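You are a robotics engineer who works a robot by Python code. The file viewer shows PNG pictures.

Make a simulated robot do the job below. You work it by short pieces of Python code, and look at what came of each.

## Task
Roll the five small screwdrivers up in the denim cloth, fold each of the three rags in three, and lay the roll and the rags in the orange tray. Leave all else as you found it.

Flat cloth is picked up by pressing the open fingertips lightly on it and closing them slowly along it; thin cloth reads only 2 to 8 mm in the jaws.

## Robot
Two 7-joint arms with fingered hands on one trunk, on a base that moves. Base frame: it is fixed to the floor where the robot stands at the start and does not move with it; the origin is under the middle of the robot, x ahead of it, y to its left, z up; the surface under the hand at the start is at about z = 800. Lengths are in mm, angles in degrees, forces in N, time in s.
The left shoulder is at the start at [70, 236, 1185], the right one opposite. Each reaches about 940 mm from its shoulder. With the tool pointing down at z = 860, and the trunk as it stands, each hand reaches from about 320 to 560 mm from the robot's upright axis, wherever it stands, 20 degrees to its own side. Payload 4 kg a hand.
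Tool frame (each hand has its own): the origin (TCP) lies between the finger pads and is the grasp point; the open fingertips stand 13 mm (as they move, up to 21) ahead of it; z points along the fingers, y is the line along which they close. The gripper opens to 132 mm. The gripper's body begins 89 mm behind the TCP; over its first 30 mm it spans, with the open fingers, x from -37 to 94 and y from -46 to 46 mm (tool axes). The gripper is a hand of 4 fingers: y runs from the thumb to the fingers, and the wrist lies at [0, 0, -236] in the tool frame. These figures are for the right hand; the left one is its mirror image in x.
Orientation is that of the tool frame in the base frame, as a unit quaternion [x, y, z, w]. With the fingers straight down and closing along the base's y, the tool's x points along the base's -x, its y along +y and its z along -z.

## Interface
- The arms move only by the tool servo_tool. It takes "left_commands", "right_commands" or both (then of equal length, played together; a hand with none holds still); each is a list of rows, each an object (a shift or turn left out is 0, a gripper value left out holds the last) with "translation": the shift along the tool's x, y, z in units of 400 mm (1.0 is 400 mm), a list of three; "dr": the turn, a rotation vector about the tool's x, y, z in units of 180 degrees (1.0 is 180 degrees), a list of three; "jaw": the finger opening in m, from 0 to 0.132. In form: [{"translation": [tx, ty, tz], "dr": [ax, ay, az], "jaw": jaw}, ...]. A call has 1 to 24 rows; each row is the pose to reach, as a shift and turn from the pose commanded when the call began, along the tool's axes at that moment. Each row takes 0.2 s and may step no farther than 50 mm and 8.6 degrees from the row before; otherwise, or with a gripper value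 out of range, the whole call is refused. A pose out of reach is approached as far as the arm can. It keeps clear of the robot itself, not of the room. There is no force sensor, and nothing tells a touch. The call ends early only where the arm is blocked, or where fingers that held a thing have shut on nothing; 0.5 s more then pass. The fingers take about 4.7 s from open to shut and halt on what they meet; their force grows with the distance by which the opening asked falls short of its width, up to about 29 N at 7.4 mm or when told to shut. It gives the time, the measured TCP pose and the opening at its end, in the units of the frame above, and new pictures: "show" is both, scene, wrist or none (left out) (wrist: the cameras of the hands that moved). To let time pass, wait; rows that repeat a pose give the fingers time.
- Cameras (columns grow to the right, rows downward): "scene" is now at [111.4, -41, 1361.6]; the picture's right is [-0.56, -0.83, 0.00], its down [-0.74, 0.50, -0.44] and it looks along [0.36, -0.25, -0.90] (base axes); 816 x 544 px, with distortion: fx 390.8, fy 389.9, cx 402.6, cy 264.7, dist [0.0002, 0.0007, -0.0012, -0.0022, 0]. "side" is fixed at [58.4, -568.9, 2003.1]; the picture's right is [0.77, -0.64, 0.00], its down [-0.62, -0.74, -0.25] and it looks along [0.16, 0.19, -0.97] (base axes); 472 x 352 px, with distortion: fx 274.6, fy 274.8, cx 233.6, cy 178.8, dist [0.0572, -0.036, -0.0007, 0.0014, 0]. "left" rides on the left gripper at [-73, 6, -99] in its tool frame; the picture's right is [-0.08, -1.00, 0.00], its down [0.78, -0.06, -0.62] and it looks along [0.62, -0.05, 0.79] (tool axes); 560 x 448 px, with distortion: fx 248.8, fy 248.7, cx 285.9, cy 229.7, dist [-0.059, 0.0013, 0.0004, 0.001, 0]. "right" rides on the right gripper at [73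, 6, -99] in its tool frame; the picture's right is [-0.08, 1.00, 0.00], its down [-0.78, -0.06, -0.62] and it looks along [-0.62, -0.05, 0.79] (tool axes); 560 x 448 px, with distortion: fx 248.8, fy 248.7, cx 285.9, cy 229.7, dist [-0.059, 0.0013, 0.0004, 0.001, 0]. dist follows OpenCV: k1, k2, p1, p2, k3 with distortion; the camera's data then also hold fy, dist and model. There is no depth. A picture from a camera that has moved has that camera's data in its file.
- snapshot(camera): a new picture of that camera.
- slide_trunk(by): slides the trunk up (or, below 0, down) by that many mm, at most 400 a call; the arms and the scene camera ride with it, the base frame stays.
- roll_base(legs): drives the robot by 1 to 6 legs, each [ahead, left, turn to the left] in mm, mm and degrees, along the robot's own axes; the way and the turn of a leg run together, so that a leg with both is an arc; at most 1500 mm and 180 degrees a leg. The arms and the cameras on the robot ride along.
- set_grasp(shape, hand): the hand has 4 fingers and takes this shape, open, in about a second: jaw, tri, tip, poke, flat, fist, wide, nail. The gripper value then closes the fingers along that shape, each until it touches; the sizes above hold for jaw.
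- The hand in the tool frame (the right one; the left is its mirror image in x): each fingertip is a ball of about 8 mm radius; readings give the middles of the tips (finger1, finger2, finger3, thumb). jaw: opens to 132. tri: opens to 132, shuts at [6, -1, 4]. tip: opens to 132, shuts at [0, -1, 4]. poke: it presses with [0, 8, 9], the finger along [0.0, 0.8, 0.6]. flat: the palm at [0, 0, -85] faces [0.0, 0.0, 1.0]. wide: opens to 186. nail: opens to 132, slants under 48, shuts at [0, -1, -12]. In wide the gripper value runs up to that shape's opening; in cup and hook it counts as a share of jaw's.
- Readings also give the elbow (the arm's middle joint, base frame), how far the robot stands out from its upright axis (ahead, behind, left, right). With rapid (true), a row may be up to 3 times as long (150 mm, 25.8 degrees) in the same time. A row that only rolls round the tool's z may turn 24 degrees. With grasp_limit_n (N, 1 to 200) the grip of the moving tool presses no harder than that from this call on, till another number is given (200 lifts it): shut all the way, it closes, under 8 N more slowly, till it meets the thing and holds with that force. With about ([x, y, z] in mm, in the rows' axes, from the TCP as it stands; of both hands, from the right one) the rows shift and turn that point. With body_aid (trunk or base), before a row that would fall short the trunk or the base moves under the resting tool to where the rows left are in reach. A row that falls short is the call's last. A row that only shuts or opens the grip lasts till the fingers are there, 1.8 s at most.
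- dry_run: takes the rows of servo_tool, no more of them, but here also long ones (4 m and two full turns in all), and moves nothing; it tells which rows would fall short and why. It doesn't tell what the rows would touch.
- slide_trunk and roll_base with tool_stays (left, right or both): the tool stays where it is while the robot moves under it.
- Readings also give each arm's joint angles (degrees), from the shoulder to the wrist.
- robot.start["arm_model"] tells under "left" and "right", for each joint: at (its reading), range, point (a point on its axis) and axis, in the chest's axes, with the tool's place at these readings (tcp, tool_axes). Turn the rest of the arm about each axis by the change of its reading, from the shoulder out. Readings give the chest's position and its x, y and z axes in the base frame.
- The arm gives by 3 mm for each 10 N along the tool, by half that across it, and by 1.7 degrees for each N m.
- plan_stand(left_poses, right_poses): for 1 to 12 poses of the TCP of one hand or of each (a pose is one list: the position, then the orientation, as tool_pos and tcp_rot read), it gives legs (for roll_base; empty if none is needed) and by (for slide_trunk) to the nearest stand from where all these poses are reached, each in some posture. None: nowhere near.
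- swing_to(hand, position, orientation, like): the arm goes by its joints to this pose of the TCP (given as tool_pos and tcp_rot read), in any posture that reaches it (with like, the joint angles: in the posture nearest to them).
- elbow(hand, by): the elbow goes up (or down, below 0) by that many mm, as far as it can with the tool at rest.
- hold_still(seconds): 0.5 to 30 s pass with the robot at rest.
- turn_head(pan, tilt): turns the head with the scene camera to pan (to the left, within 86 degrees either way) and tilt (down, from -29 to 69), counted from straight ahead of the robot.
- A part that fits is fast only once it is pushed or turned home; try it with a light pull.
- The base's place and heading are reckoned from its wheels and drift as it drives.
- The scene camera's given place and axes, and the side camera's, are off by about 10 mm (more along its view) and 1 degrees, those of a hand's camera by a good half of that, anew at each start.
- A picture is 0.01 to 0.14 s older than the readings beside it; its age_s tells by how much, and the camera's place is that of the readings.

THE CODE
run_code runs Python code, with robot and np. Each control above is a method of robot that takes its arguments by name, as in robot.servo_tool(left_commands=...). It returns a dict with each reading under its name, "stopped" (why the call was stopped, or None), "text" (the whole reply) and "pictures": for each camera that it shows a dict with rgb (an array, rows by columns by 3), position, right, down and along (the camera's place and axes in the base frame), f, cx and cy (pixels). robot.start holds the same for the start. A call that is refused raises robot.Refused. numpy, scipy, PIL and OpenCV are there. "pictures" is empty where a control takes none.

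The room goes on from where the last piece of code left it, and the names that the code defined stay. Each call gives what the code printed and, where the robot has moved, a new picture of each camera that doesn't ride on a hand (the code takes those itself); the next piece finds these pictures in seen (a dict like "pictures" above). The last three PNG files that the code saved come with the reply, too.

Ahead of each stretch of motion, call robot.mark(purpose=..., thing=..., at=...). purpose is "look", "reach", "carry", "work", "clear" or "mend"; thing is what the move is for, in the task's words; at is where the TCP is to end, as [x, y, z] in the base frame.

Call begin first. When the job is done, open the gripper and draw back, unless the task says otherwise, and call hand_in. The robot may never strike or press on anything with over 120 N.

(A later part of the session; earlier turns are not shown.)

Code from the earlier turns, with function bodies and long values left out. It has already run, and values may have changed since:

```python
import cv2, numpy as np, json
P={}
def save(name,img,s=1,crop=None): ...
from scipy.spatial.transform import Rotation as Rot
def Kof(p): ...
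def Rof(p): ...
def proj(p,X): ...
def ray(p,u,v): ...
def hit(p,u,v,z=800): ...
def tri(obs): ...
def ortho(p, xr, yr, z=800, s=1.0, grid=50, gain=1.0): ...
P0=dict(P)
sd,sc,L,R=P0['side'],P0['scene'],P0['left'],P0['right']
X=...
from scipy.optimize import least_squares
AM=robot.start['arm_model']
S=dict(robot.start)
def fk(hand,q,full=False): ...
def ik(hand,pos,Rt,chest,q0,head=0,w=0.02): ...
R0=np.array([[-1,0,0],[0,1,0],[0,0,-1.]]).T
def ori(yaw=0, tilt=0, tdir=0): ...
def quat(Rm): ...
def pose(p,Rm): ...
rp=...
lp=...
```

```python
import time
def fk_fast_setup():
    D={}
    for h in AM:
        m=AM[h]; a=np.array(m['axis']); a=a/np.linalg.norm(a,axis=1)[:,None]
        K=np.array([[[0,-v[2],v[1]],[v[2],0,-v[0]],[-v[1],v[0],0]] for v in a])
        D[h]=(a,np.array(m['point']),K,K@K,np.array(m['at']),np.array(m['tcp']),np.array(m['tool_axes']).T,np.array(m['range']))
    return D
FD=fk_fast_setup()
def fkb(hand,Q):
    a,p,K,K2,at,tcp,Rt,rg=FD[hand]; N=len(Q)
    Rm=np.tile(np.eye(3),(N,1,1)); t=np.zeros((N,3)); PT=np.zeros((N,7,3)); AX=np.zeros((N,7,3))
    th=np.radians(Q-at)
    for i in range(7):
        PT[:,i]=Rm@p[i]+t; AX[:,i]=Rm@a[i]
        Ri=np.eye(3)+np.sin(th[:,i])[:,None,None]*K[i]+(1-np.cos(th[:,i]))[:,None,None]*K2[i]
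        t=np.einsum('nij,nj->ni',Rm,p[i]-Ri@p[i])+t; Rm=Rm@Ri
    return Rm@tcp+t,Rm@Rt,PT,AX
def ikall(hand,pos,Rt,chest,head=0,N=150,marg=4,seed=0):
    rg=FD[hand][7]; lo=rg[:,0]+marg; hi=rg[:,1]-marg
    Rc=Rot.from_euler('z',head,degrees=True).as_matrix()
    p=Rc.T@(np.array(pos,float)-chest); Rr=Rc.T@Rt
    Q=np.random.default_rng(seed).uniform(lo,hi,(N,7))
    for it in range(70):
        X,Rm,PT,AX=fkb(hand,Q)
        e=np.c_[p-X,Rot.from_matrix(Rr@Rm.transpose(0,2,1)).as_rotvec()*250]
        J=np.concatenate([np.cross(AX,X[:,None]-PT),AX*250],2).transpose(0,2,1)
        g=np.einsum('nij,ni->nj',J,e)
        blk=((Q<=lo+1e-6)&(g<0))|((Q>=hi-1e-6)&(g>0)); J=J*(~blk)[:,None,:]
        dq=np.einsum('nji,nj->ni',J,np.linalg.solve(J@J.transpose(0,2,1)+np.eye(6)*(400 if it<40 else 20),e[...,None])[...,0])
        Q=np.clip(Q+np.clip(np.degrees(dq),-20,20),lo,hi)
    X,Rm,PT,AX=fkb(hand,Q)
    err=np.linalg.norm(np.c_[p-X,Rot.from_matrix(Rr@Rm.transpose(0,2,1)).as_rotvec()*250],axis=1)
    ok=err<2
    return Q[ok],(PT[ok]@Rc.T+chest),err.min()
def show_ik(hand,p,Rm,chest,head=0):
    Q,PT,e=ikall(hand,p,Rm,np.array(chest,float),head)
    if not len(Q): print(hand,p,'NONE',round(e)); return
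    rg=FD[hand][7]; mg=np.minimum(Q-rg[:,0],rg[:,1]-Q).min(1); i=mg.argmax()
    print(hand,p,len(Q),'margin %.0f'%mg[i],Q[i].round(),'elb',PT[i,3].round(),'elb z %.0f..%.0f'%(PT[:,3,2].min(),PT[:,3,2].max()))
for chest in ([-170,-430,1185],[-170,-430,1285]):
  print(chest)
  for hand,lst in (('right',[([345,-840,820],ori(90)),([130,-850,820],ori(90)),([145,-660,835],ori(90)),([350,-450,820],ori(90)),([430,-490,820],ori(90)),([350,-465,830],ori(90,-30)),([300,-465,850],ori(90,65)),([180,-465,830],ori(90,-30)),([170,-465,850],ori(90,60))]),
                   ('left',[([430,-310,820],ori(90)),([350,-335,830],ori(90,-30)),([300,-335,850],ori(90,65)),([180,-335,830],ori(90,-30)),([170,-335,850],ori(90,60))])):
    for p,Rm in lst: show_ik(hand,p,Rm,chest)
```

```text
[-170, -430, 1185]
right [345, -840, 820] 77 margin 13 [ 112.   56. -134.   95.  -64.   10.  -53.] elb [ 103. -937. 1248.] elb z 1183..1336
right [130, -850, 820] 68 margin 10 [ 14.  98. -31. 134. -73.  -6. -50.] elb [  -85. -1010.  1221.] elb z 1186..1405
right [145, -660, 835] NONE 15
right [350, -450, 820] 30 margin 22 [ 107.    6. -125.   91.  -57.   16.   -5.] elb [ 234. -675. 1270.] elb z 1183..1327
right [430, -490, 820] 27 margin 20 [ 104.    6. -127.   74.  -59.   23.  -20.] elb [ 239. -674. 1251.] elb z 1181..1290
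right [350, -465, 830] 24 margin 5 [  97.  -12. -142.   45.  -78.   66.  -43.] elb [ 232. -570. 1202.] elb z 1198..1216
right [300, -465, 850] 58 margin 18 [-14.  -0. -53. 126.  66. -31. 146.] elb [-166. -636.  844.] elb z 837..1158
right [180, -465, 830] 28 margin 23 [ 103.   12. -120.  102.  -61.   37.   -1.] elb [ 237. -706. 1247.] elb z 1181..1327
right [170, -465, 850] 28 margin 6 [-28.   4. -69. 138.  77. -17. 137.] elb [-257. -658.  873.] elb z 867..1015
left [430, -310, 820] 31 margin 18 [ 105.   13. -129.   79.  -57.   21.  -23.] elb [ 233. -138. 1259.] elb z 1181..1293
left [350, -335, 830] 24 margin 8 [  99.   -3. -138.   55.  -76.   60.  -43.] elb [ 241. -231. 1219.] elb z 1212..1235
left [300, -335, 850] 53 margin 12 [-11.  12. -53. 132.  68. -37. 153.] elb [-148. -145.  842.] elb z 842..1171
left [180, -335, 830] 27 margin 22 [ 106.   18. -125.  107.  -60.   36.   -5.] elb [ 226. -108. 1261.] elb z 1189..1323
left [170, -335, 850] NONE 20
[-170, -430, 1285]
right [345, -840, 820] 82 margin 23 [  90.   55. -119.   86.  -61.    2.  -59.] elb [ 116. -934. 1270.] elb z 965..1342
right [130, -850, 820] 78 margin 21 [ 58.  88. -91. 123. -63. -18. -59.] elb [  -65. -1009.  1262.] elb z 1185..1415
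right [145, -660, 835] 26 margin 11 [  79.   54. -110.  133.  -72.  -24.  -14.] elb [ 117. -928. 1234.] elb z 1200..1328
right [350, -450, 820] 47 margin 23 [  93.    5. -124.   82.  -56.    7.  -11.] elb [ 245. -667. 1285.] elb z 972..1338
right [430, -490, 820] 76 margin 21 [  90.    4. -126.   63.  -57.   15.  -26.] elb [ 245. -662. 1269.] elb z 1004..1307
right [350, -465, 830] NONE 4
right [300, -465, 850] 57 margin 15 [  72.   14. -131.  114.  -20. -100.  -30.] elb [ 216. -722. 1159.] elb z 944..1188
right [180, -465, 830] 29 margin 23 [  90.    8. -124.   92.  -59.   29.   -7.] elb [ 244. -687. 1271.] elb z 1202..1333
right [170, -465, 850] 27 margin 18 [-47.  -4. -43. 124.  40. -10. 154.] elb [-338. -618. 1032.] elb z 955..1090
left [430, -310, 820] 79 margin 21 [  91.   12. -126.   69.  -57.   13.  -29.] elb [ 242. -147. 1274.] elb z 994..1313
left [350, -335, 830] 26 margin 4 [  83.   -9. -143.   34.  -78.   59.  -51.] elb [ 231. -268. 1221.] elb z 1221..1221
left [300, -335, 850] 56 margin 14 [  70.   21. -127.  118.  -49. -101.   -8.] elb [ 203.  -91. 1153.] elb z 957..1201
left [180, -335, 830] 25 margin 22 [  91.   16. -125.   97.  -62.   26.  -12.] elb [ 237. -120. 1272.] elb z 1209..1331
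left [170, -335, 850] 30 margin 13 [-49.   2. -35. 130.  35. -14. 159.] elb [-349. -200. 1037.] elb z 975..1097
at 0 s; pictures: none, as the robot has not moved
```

```python
from scipy.spatial.transform import Slerp
CMD={}
def upd(r,sync=False):
    for k,v in r.items():
        if k not in('pictures','text'): S[k]=v
    if sync:
        for h in('left','right'): CMD[h]=meas(h)
def meas(h): return np.array(S[h+'_tool_pos'],float),Rot.from_quat(S[h+'_tcp_rot']).as_matrix()
def stat(hs=('left','right')):
    for h in hs:
        p,Rm=meas(h); c=CMD[h]
        print(h,'pos',p,'d',(p-c[0]).round(1),'dang %.1f'%np.degrees(Rot.from_matrix(Rm@c[1].T).magnitude()),'open',S[h+'_opening'],'q',np.round(S[h+'_joint angles']),'elb',np.round(S[h+'_elbow']))
    print('t',S['time_s'],'stopped',S['stopped'],'base',S['robot x, y, heading'],'chest',S['chest position'])
def snap(c):
    P[c]=robot.snapshot(camera=c)['pictures'][c]; return P[c]
robot.mark(purpose='reach',thing='screwdrivers',at=[214,-833,973])
r=robot.roll_base(legs=[[-170,-430,0]]); upd(r,True); print(r['text'])
if r['stopped'] is None:
    r=robot.slide_trunk(by=60); upd(r,True)
stat()
for c in('left','right','scene','side'): snap(c)
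save('left.png',P['left']['rgb'],2); save('right.png',P['right']['rgb'],2); save('scene.png',P['scene']['rgb'],2)
P1=dict(P)
```

```text
time_s: 2.9
left_tool_pos: [315.4, -465.8, 917.3]
left_tcp_rot: [-0.001, 1.0, -0.004, -0.003]
left_opening: 131.9
left_shape: jaw
left_fingertips: [[-22.9, 74.1, 4.2], [0.3, 73.7, 4.6], [21.9, 73.9, 4.3], [0.0, -75.5, 3.5]]
left_joint angles: [108.9, 7.2, -105.4, 96.4, -74.6, 17.2, -90.9]
left_elbow: [232.0, -194.0, 1289.9]
right_tool_pos: [216.2, -844.4, 913.7]
right_tcp_rot: [-0.001, 1.0, 0.002, -0.005]
right_opening: 131.9
right_shape: jaw
right_fingertips: [[22.7, 74.7, 5.6], [-0.2, 74.1, 5.9], [-23.0, 73.9, 5.6], [0.7, -74.7, 4.1]]
right_joint angles: [-19.7, 117.7, 11.2, 127.6, -65.7, 14.6, 48.2]
right_elbow: [-13.8, -983.9, 1332.2]
trunk travel left (down, up): [-665.0, 275.0]
robot x, y, heading: [-167.8, -446.4, -0.2]
stands out: [590.0, 290.0, 310.0, 620.0]
chest position: [-165.5, -444.1, 1185.2]
chest axes: [[1.0, 0.002, -0.0037], [-0.002, 1.0, 0.0001], [0.0037, -0.0001, 1.0]]
head pan, tilt: [-34.2, 63.6]
left pos [ 314.8 -468.5  976.7] d [0. 0. 0.] dang 0.0 open 131.9 q [ 109.    7. -106.   96.  -74.   17.  -91.] elb [ 232. -195. 1351.]
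right pos [ 216.6 -846.9  972.7] d [0. 0. 0.] dang 0.0 open 131.9 q [-20. 118.  11. 127. -66.  14.  48.] elb [ -14. -985. 1391.]
t 4.2 stopped None base [-167.9, -446.7, -0.2] chest [-165.7, -446.5, 1245.3]
at 4 s; pictures: scene, side, left.png, right.png, scene.png
```

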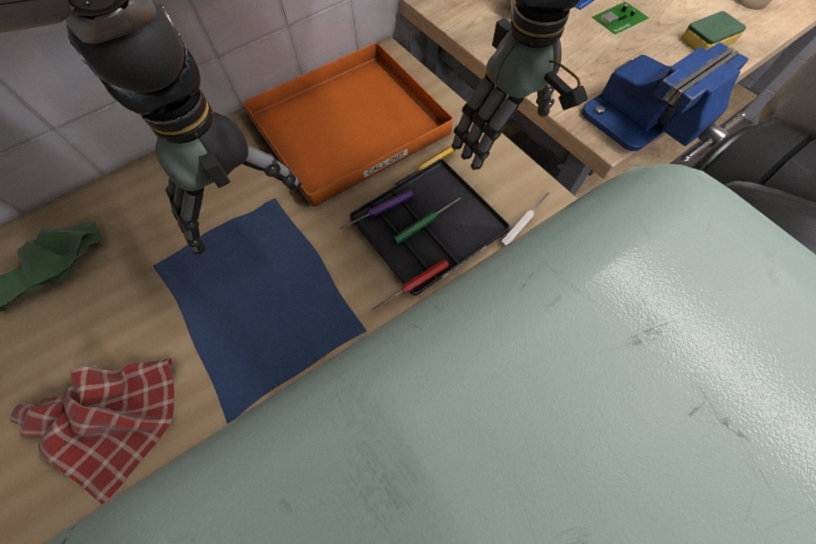

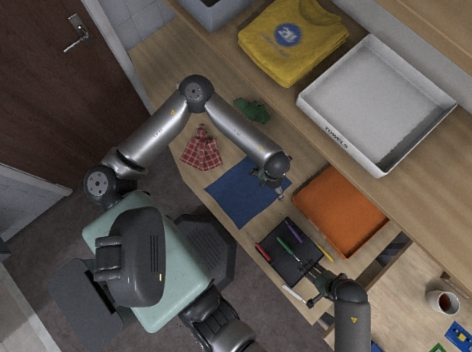

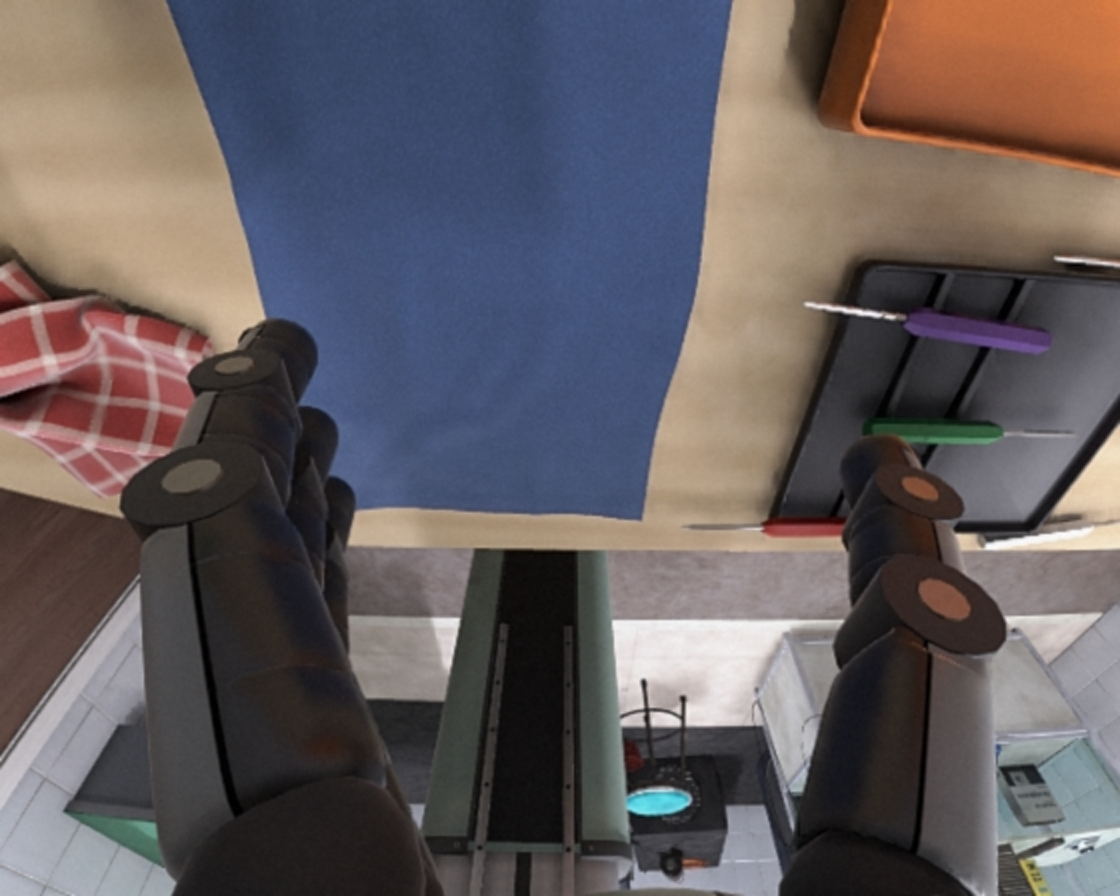

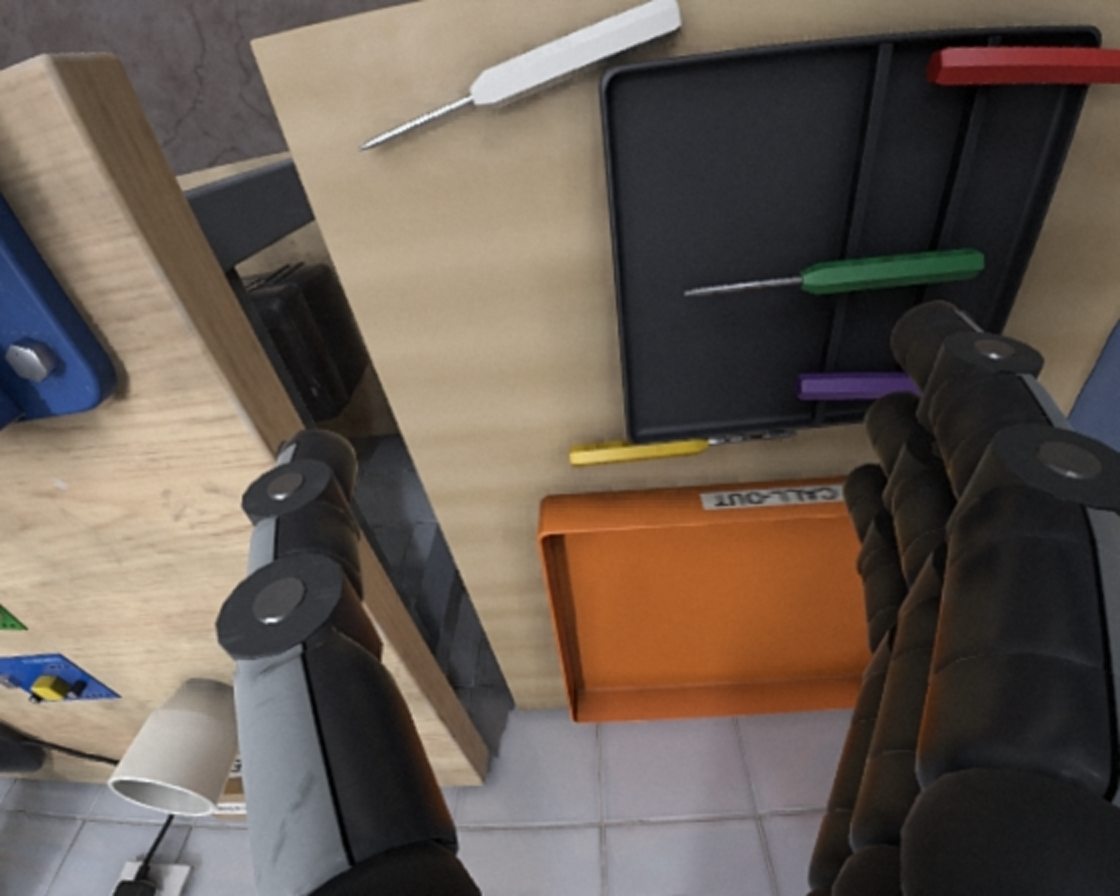

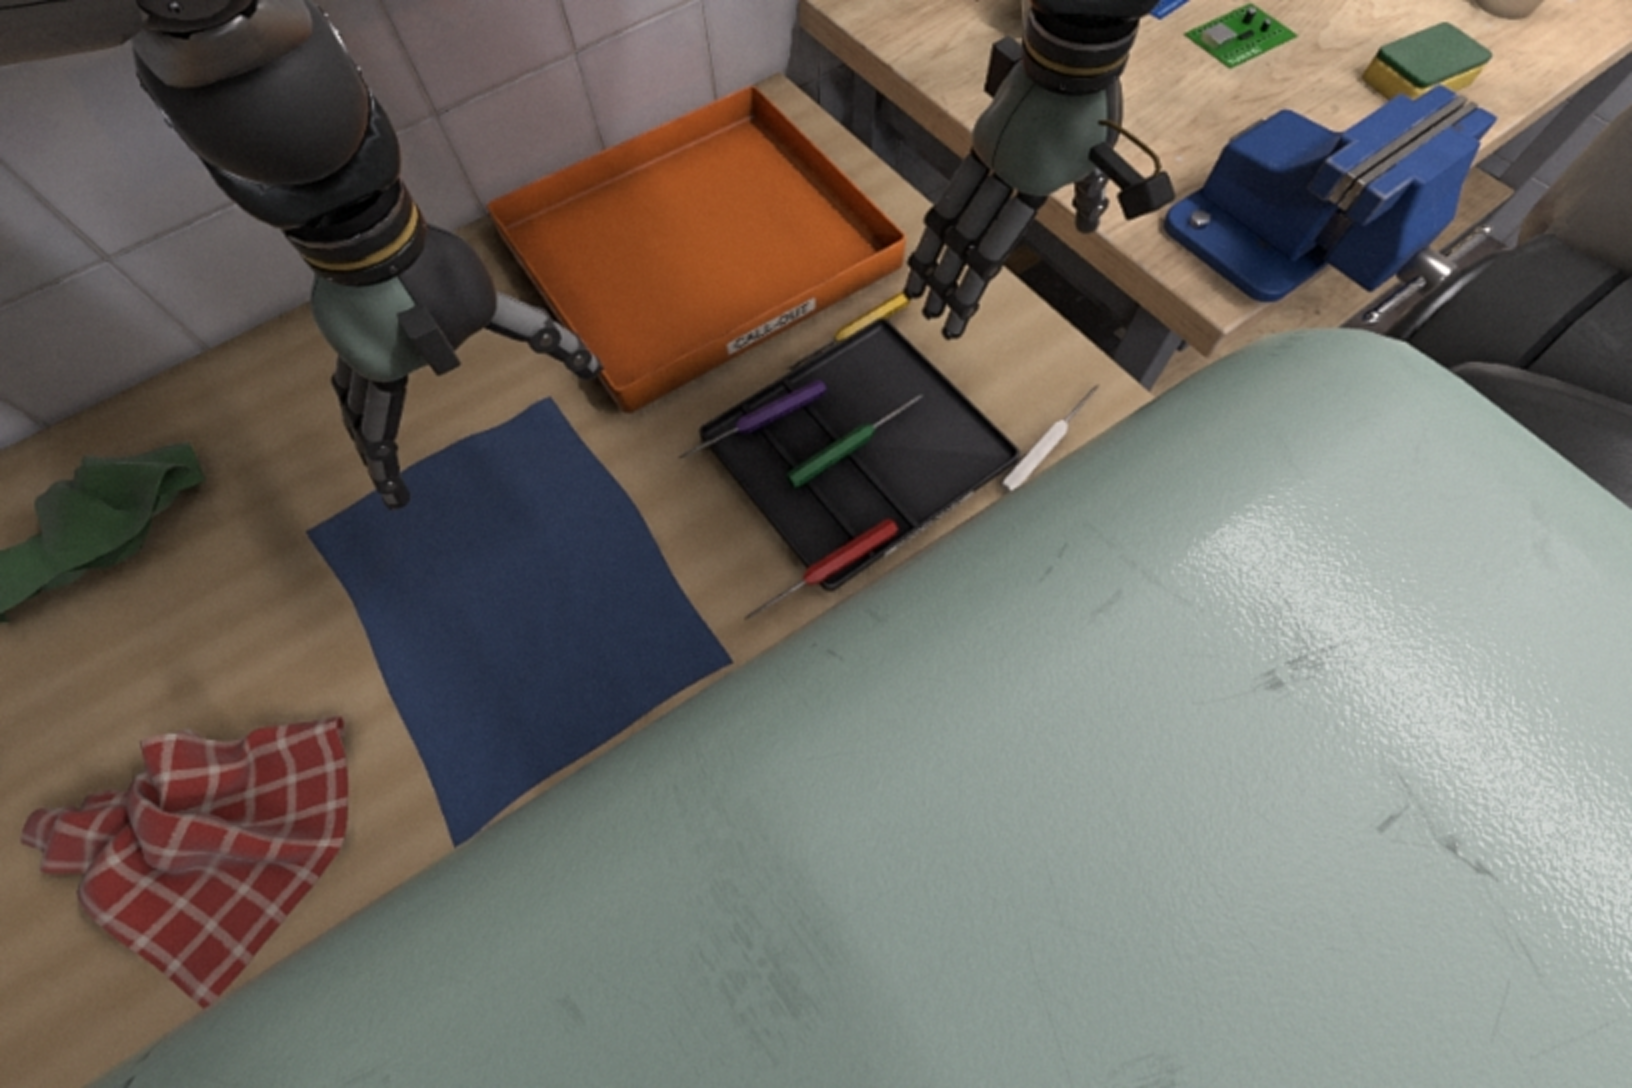

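```python
def tips_world(h,St=None):
    St=St or S
    p=np.array(St[h+'_tool_pos']);Rm=Rot.from_quat(St[h+'_tcp_rot']).as_matrix()
    return p+np.array(St[h+'_fingertips'])@Rm.T
S1=dict(S)
def drawtips(p,hs,St=None,s=2,gain=1.5):
    im=cv2.resize(np.clip(p['rgb']*float(gain),0,255).astype(np.uint8),None,fx=s,fy=s,interpolation=cv2.INTER_CUBIC)
    for h in hs:
        for X in tips_world(h,St):
            uv=proj(p,X)[0]; d=(X-p['position'])@p['along']
            if uv[0]>-1000: cv2.circle(im,(int((uv[0]+.5)*s),int((uv[1]+.5)*s)),int(8*p['f']/d*s),(255,255,0),1,cv2.LINE_AA)
            print(h,((uv+.5)*s).round(1))
    return im
save('a.png',drawtips(P1['right'],['right'],s=3,gain=2)[350:950,300:1600])
save('b.png',drawtips(P1['left'],['left'],s=3,gain=2)[350:950,200:1500])
save('c.png',drawtips(P1['scene'],['left','right'],s=4,gain=1.6)[350:1100,650:2300])
```

```text
right [1344.4  499.8]
right [1299.1  625.3]
right [1265.1  727.9]
right [442.9 681.2]
left [380.1 509.2]
left [425.  635.6]
left [455.3 732.6]
left [1286.4  691.4]
left [725.  911.1]
left [751.9 960.7]
left [ 775.  1008.2]
left [1157.4  751.7]
right [1876.3  701.3]
right [1839.   660.7]
right [1802.2  620.8]
right [2139.5  495.3]
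at 4 s; pictures: a.png, b.png, c.png
```

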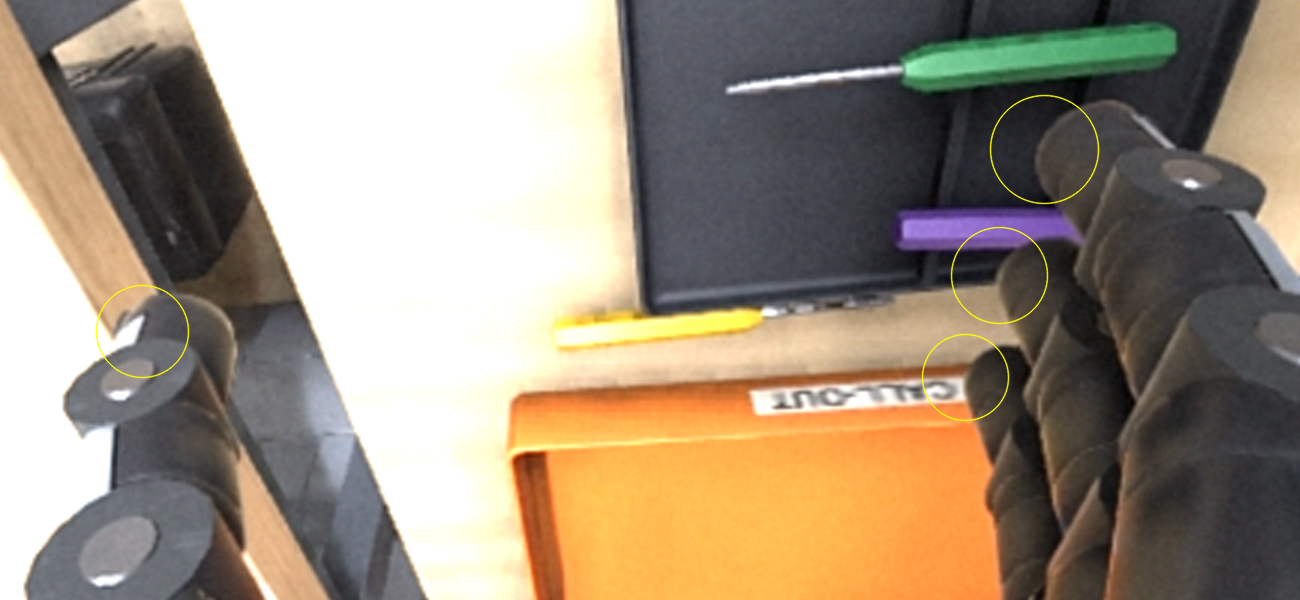

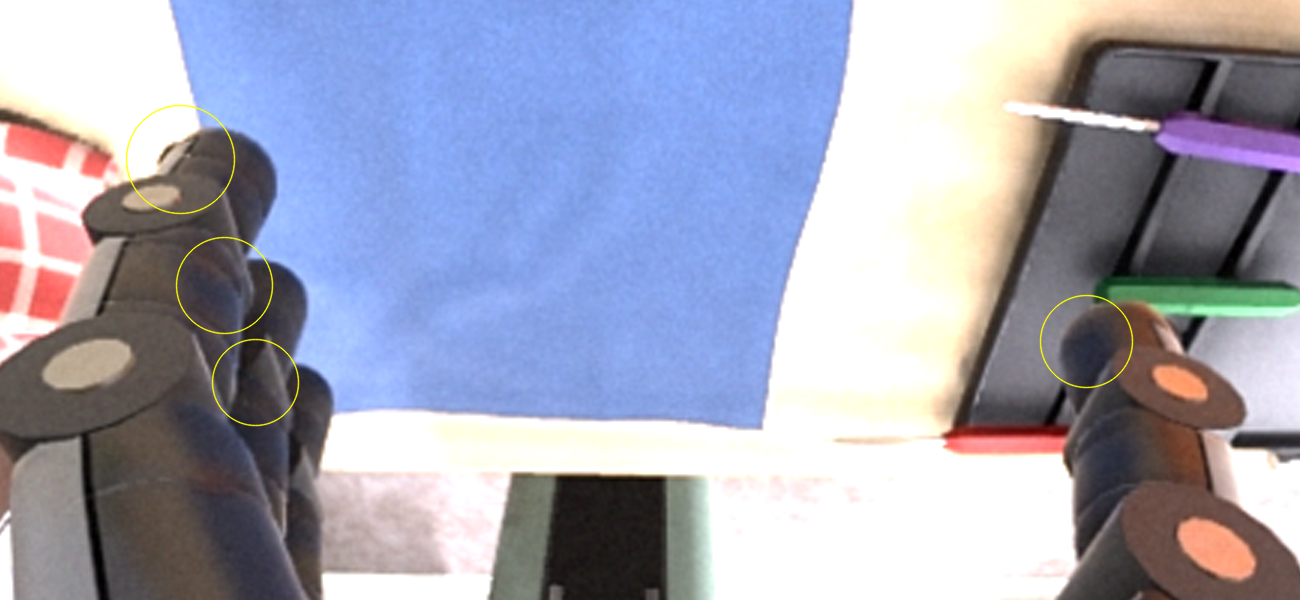

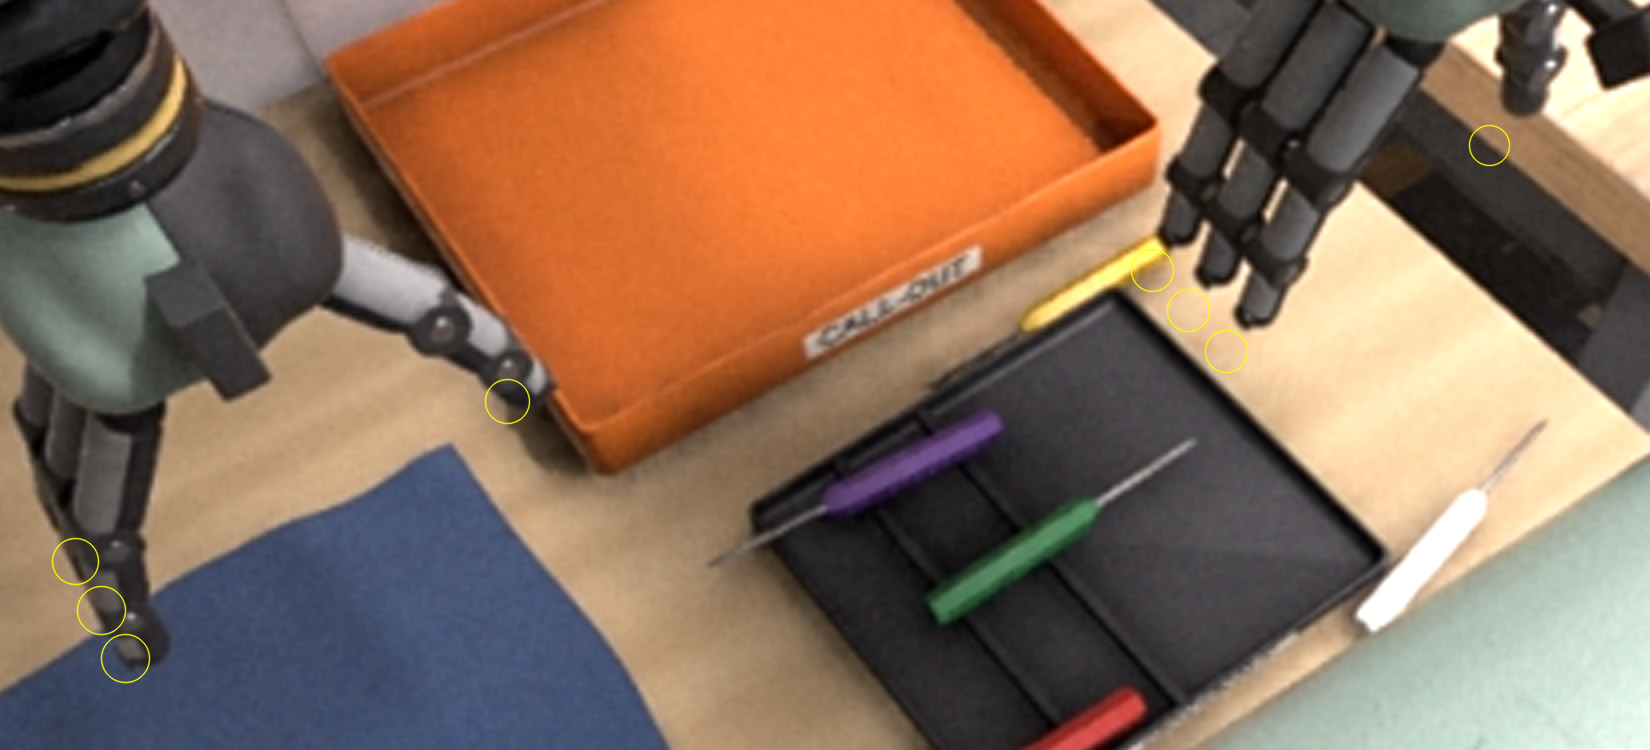

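```python
CAL={c:np.zeros(6) for c in('scene','side','left','right')}
def cal(p,c,x=None):
    x=CAL[c] if x is None else x
    Rm=Rof(p); U,_,Vt=np.linalg.svd(Rm); Rm=U@Vt
    q=dict(p); q['position']=np.array(p['position'],float)+x[:3]@Rm
    R2=Rot.from_rotvec(np.radians(x[3:])).as_matrix()@Rm
    q['right'],q['down'],q['along']=R2; return q
def px(u,v,s,ox=0,oy=0): return ((u+ox)/s-.5,(v+oy)/s-.5)
IM={'sc0':(P0['scene'],'scene',0),'sd':(P0['side'],'side',None),'L0':(P0['left'],'left',0),'R0':(P0['right'],'right',0),'sc1':(P1['scene'],'scene',1),'L1':(P1['left'],'left',1),'R1':(P1['right'],'right',1)}
F={
'dFL':dict(sc0=px(833,386,2),R0=px(867,376,2),L0=px(1043,422,2),sd=px(769,438,3),sc1=px(308,532,2)),
'dFR':dict(sc0=px(1036,261,2),R0=px(383,424,2),sd=px(876,549,3),sc1=px(550,398,2)),
'dNR':dict(sc1=px(733,662,2),L1=px(642,520,2),sd=px(718,688,3)),
'pT':dict(sc1=px(709,566,4,650,350),L1=px(804,304,2),sc0=px(216,583,5,2800,200)),
'pF':dict(sc1=px(825,505,4,650,350),L1=px(906,320,2),sc0=px(342,511,5,2800,200),sd=px(320,150,6,1410,1200)),
'pE':dict(sc1=px(998,422,4,650,350),L1=px(1050,341,2),R1=px(798,387,2),sc0=px(534,412,5,2800,200),sd=px(403,252,6,1410,1200)),
'gT':dict(sc1=px(1195,440,4,650,350),L1=px(1074,434,2),R1=px(684,294,2),sc0=px(789,435,5,2800,200),sd=px(409,390,6,1410,1200)),
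'gF':dict(sc1=px(1094,506,4,650,350),L1=px(1003,433,2),R1=px(802,281,2),sc0=px(694,509,5,2800,200),sd=px(345,322,6,1410,1200)),
'gE':dict(sc1=px(934,612,4,650,350),L1=px(865,430,2),R1=px(983,263,2),sd=px(253,227,6,1410,1200)),
'rT':dict(sc1=px(745,618,2),L1=px(685,527,2)),
'rF':dict(sc1=px(807,578,2),L1=px(763,527,2),sd=px(124,260,6,1410,1200)),
'rE':dict(sc1=px(897,525,2),R1=px(931,67,2),sd=px(211,362,6,1410,1200)),
'wT':dict(sc1=px(1547,420,4,650,350),R1=px(361,149,2),sd=px(468,650,6,1410,1200)),
'wF':dict(sc1=px(1480,495,4,650,350),R1=px(472,98,2),sd=px(401,597,6,1410,1200)),
'wE':dict(sc1=px(1365,626,4,650,350),R1=px(678,13,2),L1=px(982,541,2),sd=px(287,513,6,1410,1200)),
'yT':dict(sc1=px(930,386,4,650,350),R1=px(795,433,2),L1=px(1054,259,2)),
'yF':dict(sc1=px(1022,326,4,650,350),R1=px(708,443,2),sc0=px(493,308,5,2800,200)),
'yE':dict(R1=px(570,457,2),sc0=px(651,209,5,2800,200),sd=px(589,364,6,1410,1200)),
'tNL':dict(sc1=px(591,428,4,650,350),L1=px(858,132,2),R0=px(190,364,2),sc0=px(42,413,5,2800,200),sd=px(876,598,3)),
'tNR':dict(sc1=px(1158,124,4,650,350),R1=px(541,537,2),sc0=px(643,62,5,2800,200),sd=px(1040,777,3)),
'tFR':dict(sc1=px(754,88,2),R1=px(577,721,2),R0=px(42,701,2)),
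'tFL':dict(sc1=px(489,206,2),sc0=px(936,75,2)),
'bNR':dict(R1=px(251,40,2),sd=px(936,975,3)),
'nb':dict(R1=px(50,53,2),sc1=px(1224,335,2)),
}
TL=tips_world('left',S1);TR=tips_world('right',S1)
KN=[('R1',TR[0],px(1090,158,3,300,350)),('R1',TR[1],px(1046,287,3,300,350)),('R1',TR[2],px(1008,391,3,300,350)),('R1',TR[3],px(188,341,3,300,350)),
('L1',TL[0],px(223,182,3,200,350)),('L1',TL[1],px(260,308,3,200,350)),('L1',TL[2],px(290,408,3,200,350)),('L1',TL[3],px(1107,350,3,200,350)),
('sc1',TL[2],px(146,642,4,650,350)),('sc1',TL[3],px(532,383,4,650,350)),('sc1',TR[0],px(1259,305,4,650,350)),('sc1',TR[1],px(1218,265,4,650,350)),('sc1',TR[2],px(1182,226,4,650,350)),('sc1',TR[3],px(1525,94,4,650,350))]
names=list(F); cams=['scene','side','left','right']
X0=np.array([tri([(IM[i][0],)+uv for i,uv in F[n].items()])[0] for n in names])
def unpack(x):
    C={c:x[6*i:6*i+6] for i,c in enumerate(cams)}; od=x[24:27]; ho={'left':x[27:30],'right':x[30:33]}; return C,od,ho,x[33:].reshape(-1,3)
def res(x):
    C,od,ho,X=unpack(x); out=[]; Q={}
    for k,(p,c,st) in IM.items():
        q=cal(p,c,C[c])
        if st==0:
            Rz=Rot.from_euler('z',od[2],degrees=True).as_matrix()
            q['position']=Rz@q['position']+[od[0],od[1],0]
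            for a in('right','down','along'): q[a]=Rz@q[a]
        if c in ho: q['position']=q['position']+ho[c]
        Q[k]=q
    for n,Xi in zip(names,X):
        for k,uv in F[n].items(): out+=list((proj(Q[k],Xi)[0]-uv)/0.7)
    for j,(k,Xi,uv) in enumerate(KN):
        h='right' if (k=='R1' or j>=10) else 'left'
        out+=list((proj(Q[k],Xi+ho[h])[0]-uv)/1.5)
    for c in cams: out+=list(C[c]/(np.array([8,8,12,1,1,1])*(0.6 if c in ho else 1)))
    out+=list(od/[8,8,0.6]); out+=list(ho['left']/2.5)+list(ho['right']/2.5)
    zt=[X[names.index(n),2] for n in('dFL','dFR','dNR')]+[X[names.index('bNR'),2]+1]
    out+=list((np.array(zt)-np.mean(zt))/1.0)
    return np.array(out)
sol=least_squares(res,np.r_[np.zeros(33),X0.ravel()],loss='soft_l1')
C,od,ho,X=unpack(sol.x); print('rms',np.sqrt(np.mean(sol.fun**2)))
for c in cams: print(c,C[c].round(2)); CAL[c]=C[c].copy()
print(od,ho)
FX=dict(zip(names,X))
for n in names: print(n,FX[n].round(1))
```

```text
rms 0.6215641057704343
scene [ 1.9   5.15  7.04  0.43  1.04 -0.36]
side [-0.95 -1.26 -6.17  0.18 -0.14  0.13]
left [-4.27 -2.88 -2.22  0.07  0.44 -0.61]
right [-6.65 -2.98  0.14  0.52  0.4  -0.17]
[-2.68945621 -7.46568571  0.33097616] {'left': array([-1.19364295,  2.26242748, -1.74619249]), 'right': array([ 1.77847604, -2.56080439,  2.0673046 ])}
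dFL [ 434.2 -281.1  803.7]
dFR [ 442.4 -519.3  804.3]
dNR [ 125.2 -526.6  804.5]
pT [ 304.4 -583.9  821.5]
pF [ 301.2 -642.3  823.3]
pE [ 296.  -733.5  822.8]
gT [ 235.9 -801.4  821.1]
gF [ 233.1 -742.8  823.4]
gE [ 228.7 -650.6  823.2]
rT [ 143.1 -551.8  828.5]
rF [ 143.8 -610.5  826.1]
rE [ 144.7 -701.9  820.8]
wT [ 158.  -950.7  808. ]
wF [ 143.8 -895.3  809.7]
wE [ 121.5 -806.8  811.7]
yT [ 338.3 -722.2  809.1]
yF [ 342.1 -779.   810.3]
yE [ 343.7 -869.9  811.8]
tNL [ 384.6 -572.2  839.9]
tNR [ 387.8 -893.   839.5]
tFR [ 665.9 -891.4  839.3]
tFL [ 668.5 -570.7  838.4]
bNR [ 110.3 -988.5  803.1]
nb [  110.4 -1019.9   879.4]
at 4 s; pictures: none, as the robot has not moved
```

```python
HO={'left':ho['left'].copy(),'right':ho['right'].copy()}
def C_(c,p=None): return cal(P[c] if p is None else p,c)
ZT=804
save('a.png',ortho(C_('right'),(90,420),(-1000,-540),z=816,s=3,gain=1.5))
save('b.png',ortho(C_('scene'),(80,720),(-1000,50),z=804,s=1.5,gain=1.4))
save('c.png',ortho(C_('scene'),(90,420),(-1000,-540),z=816,s=3,gain=1.8))
r=robot.dry_run(right_commands=[{'translation':[0,0,0.1],'dr':[0,0,-0.5],'jaw':0.03}]); print(r)
```

```text
{'stopped': None, 'text': 'every row is in reach\nright fingertips at the last pose, as now bent (base frame): [[140.0, -868.0, 930.0], [140.0, -845.0, 930.0], [140.0, -822.0, 930.0], [289.0, -845.0, 930.0]]', 'every row is in reach': '', 'right fingertips at the last pose, as now bent (base frame)': [[140.0, -868.0, 930.0], [140.0, -845.0, 930.0], [140.0, -822.0, 930.0], [289.0, -845.0, 930.0]], 'pictures': {}}
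at 4 s; pictures: scene, side, a.png, b.png, c.png
```

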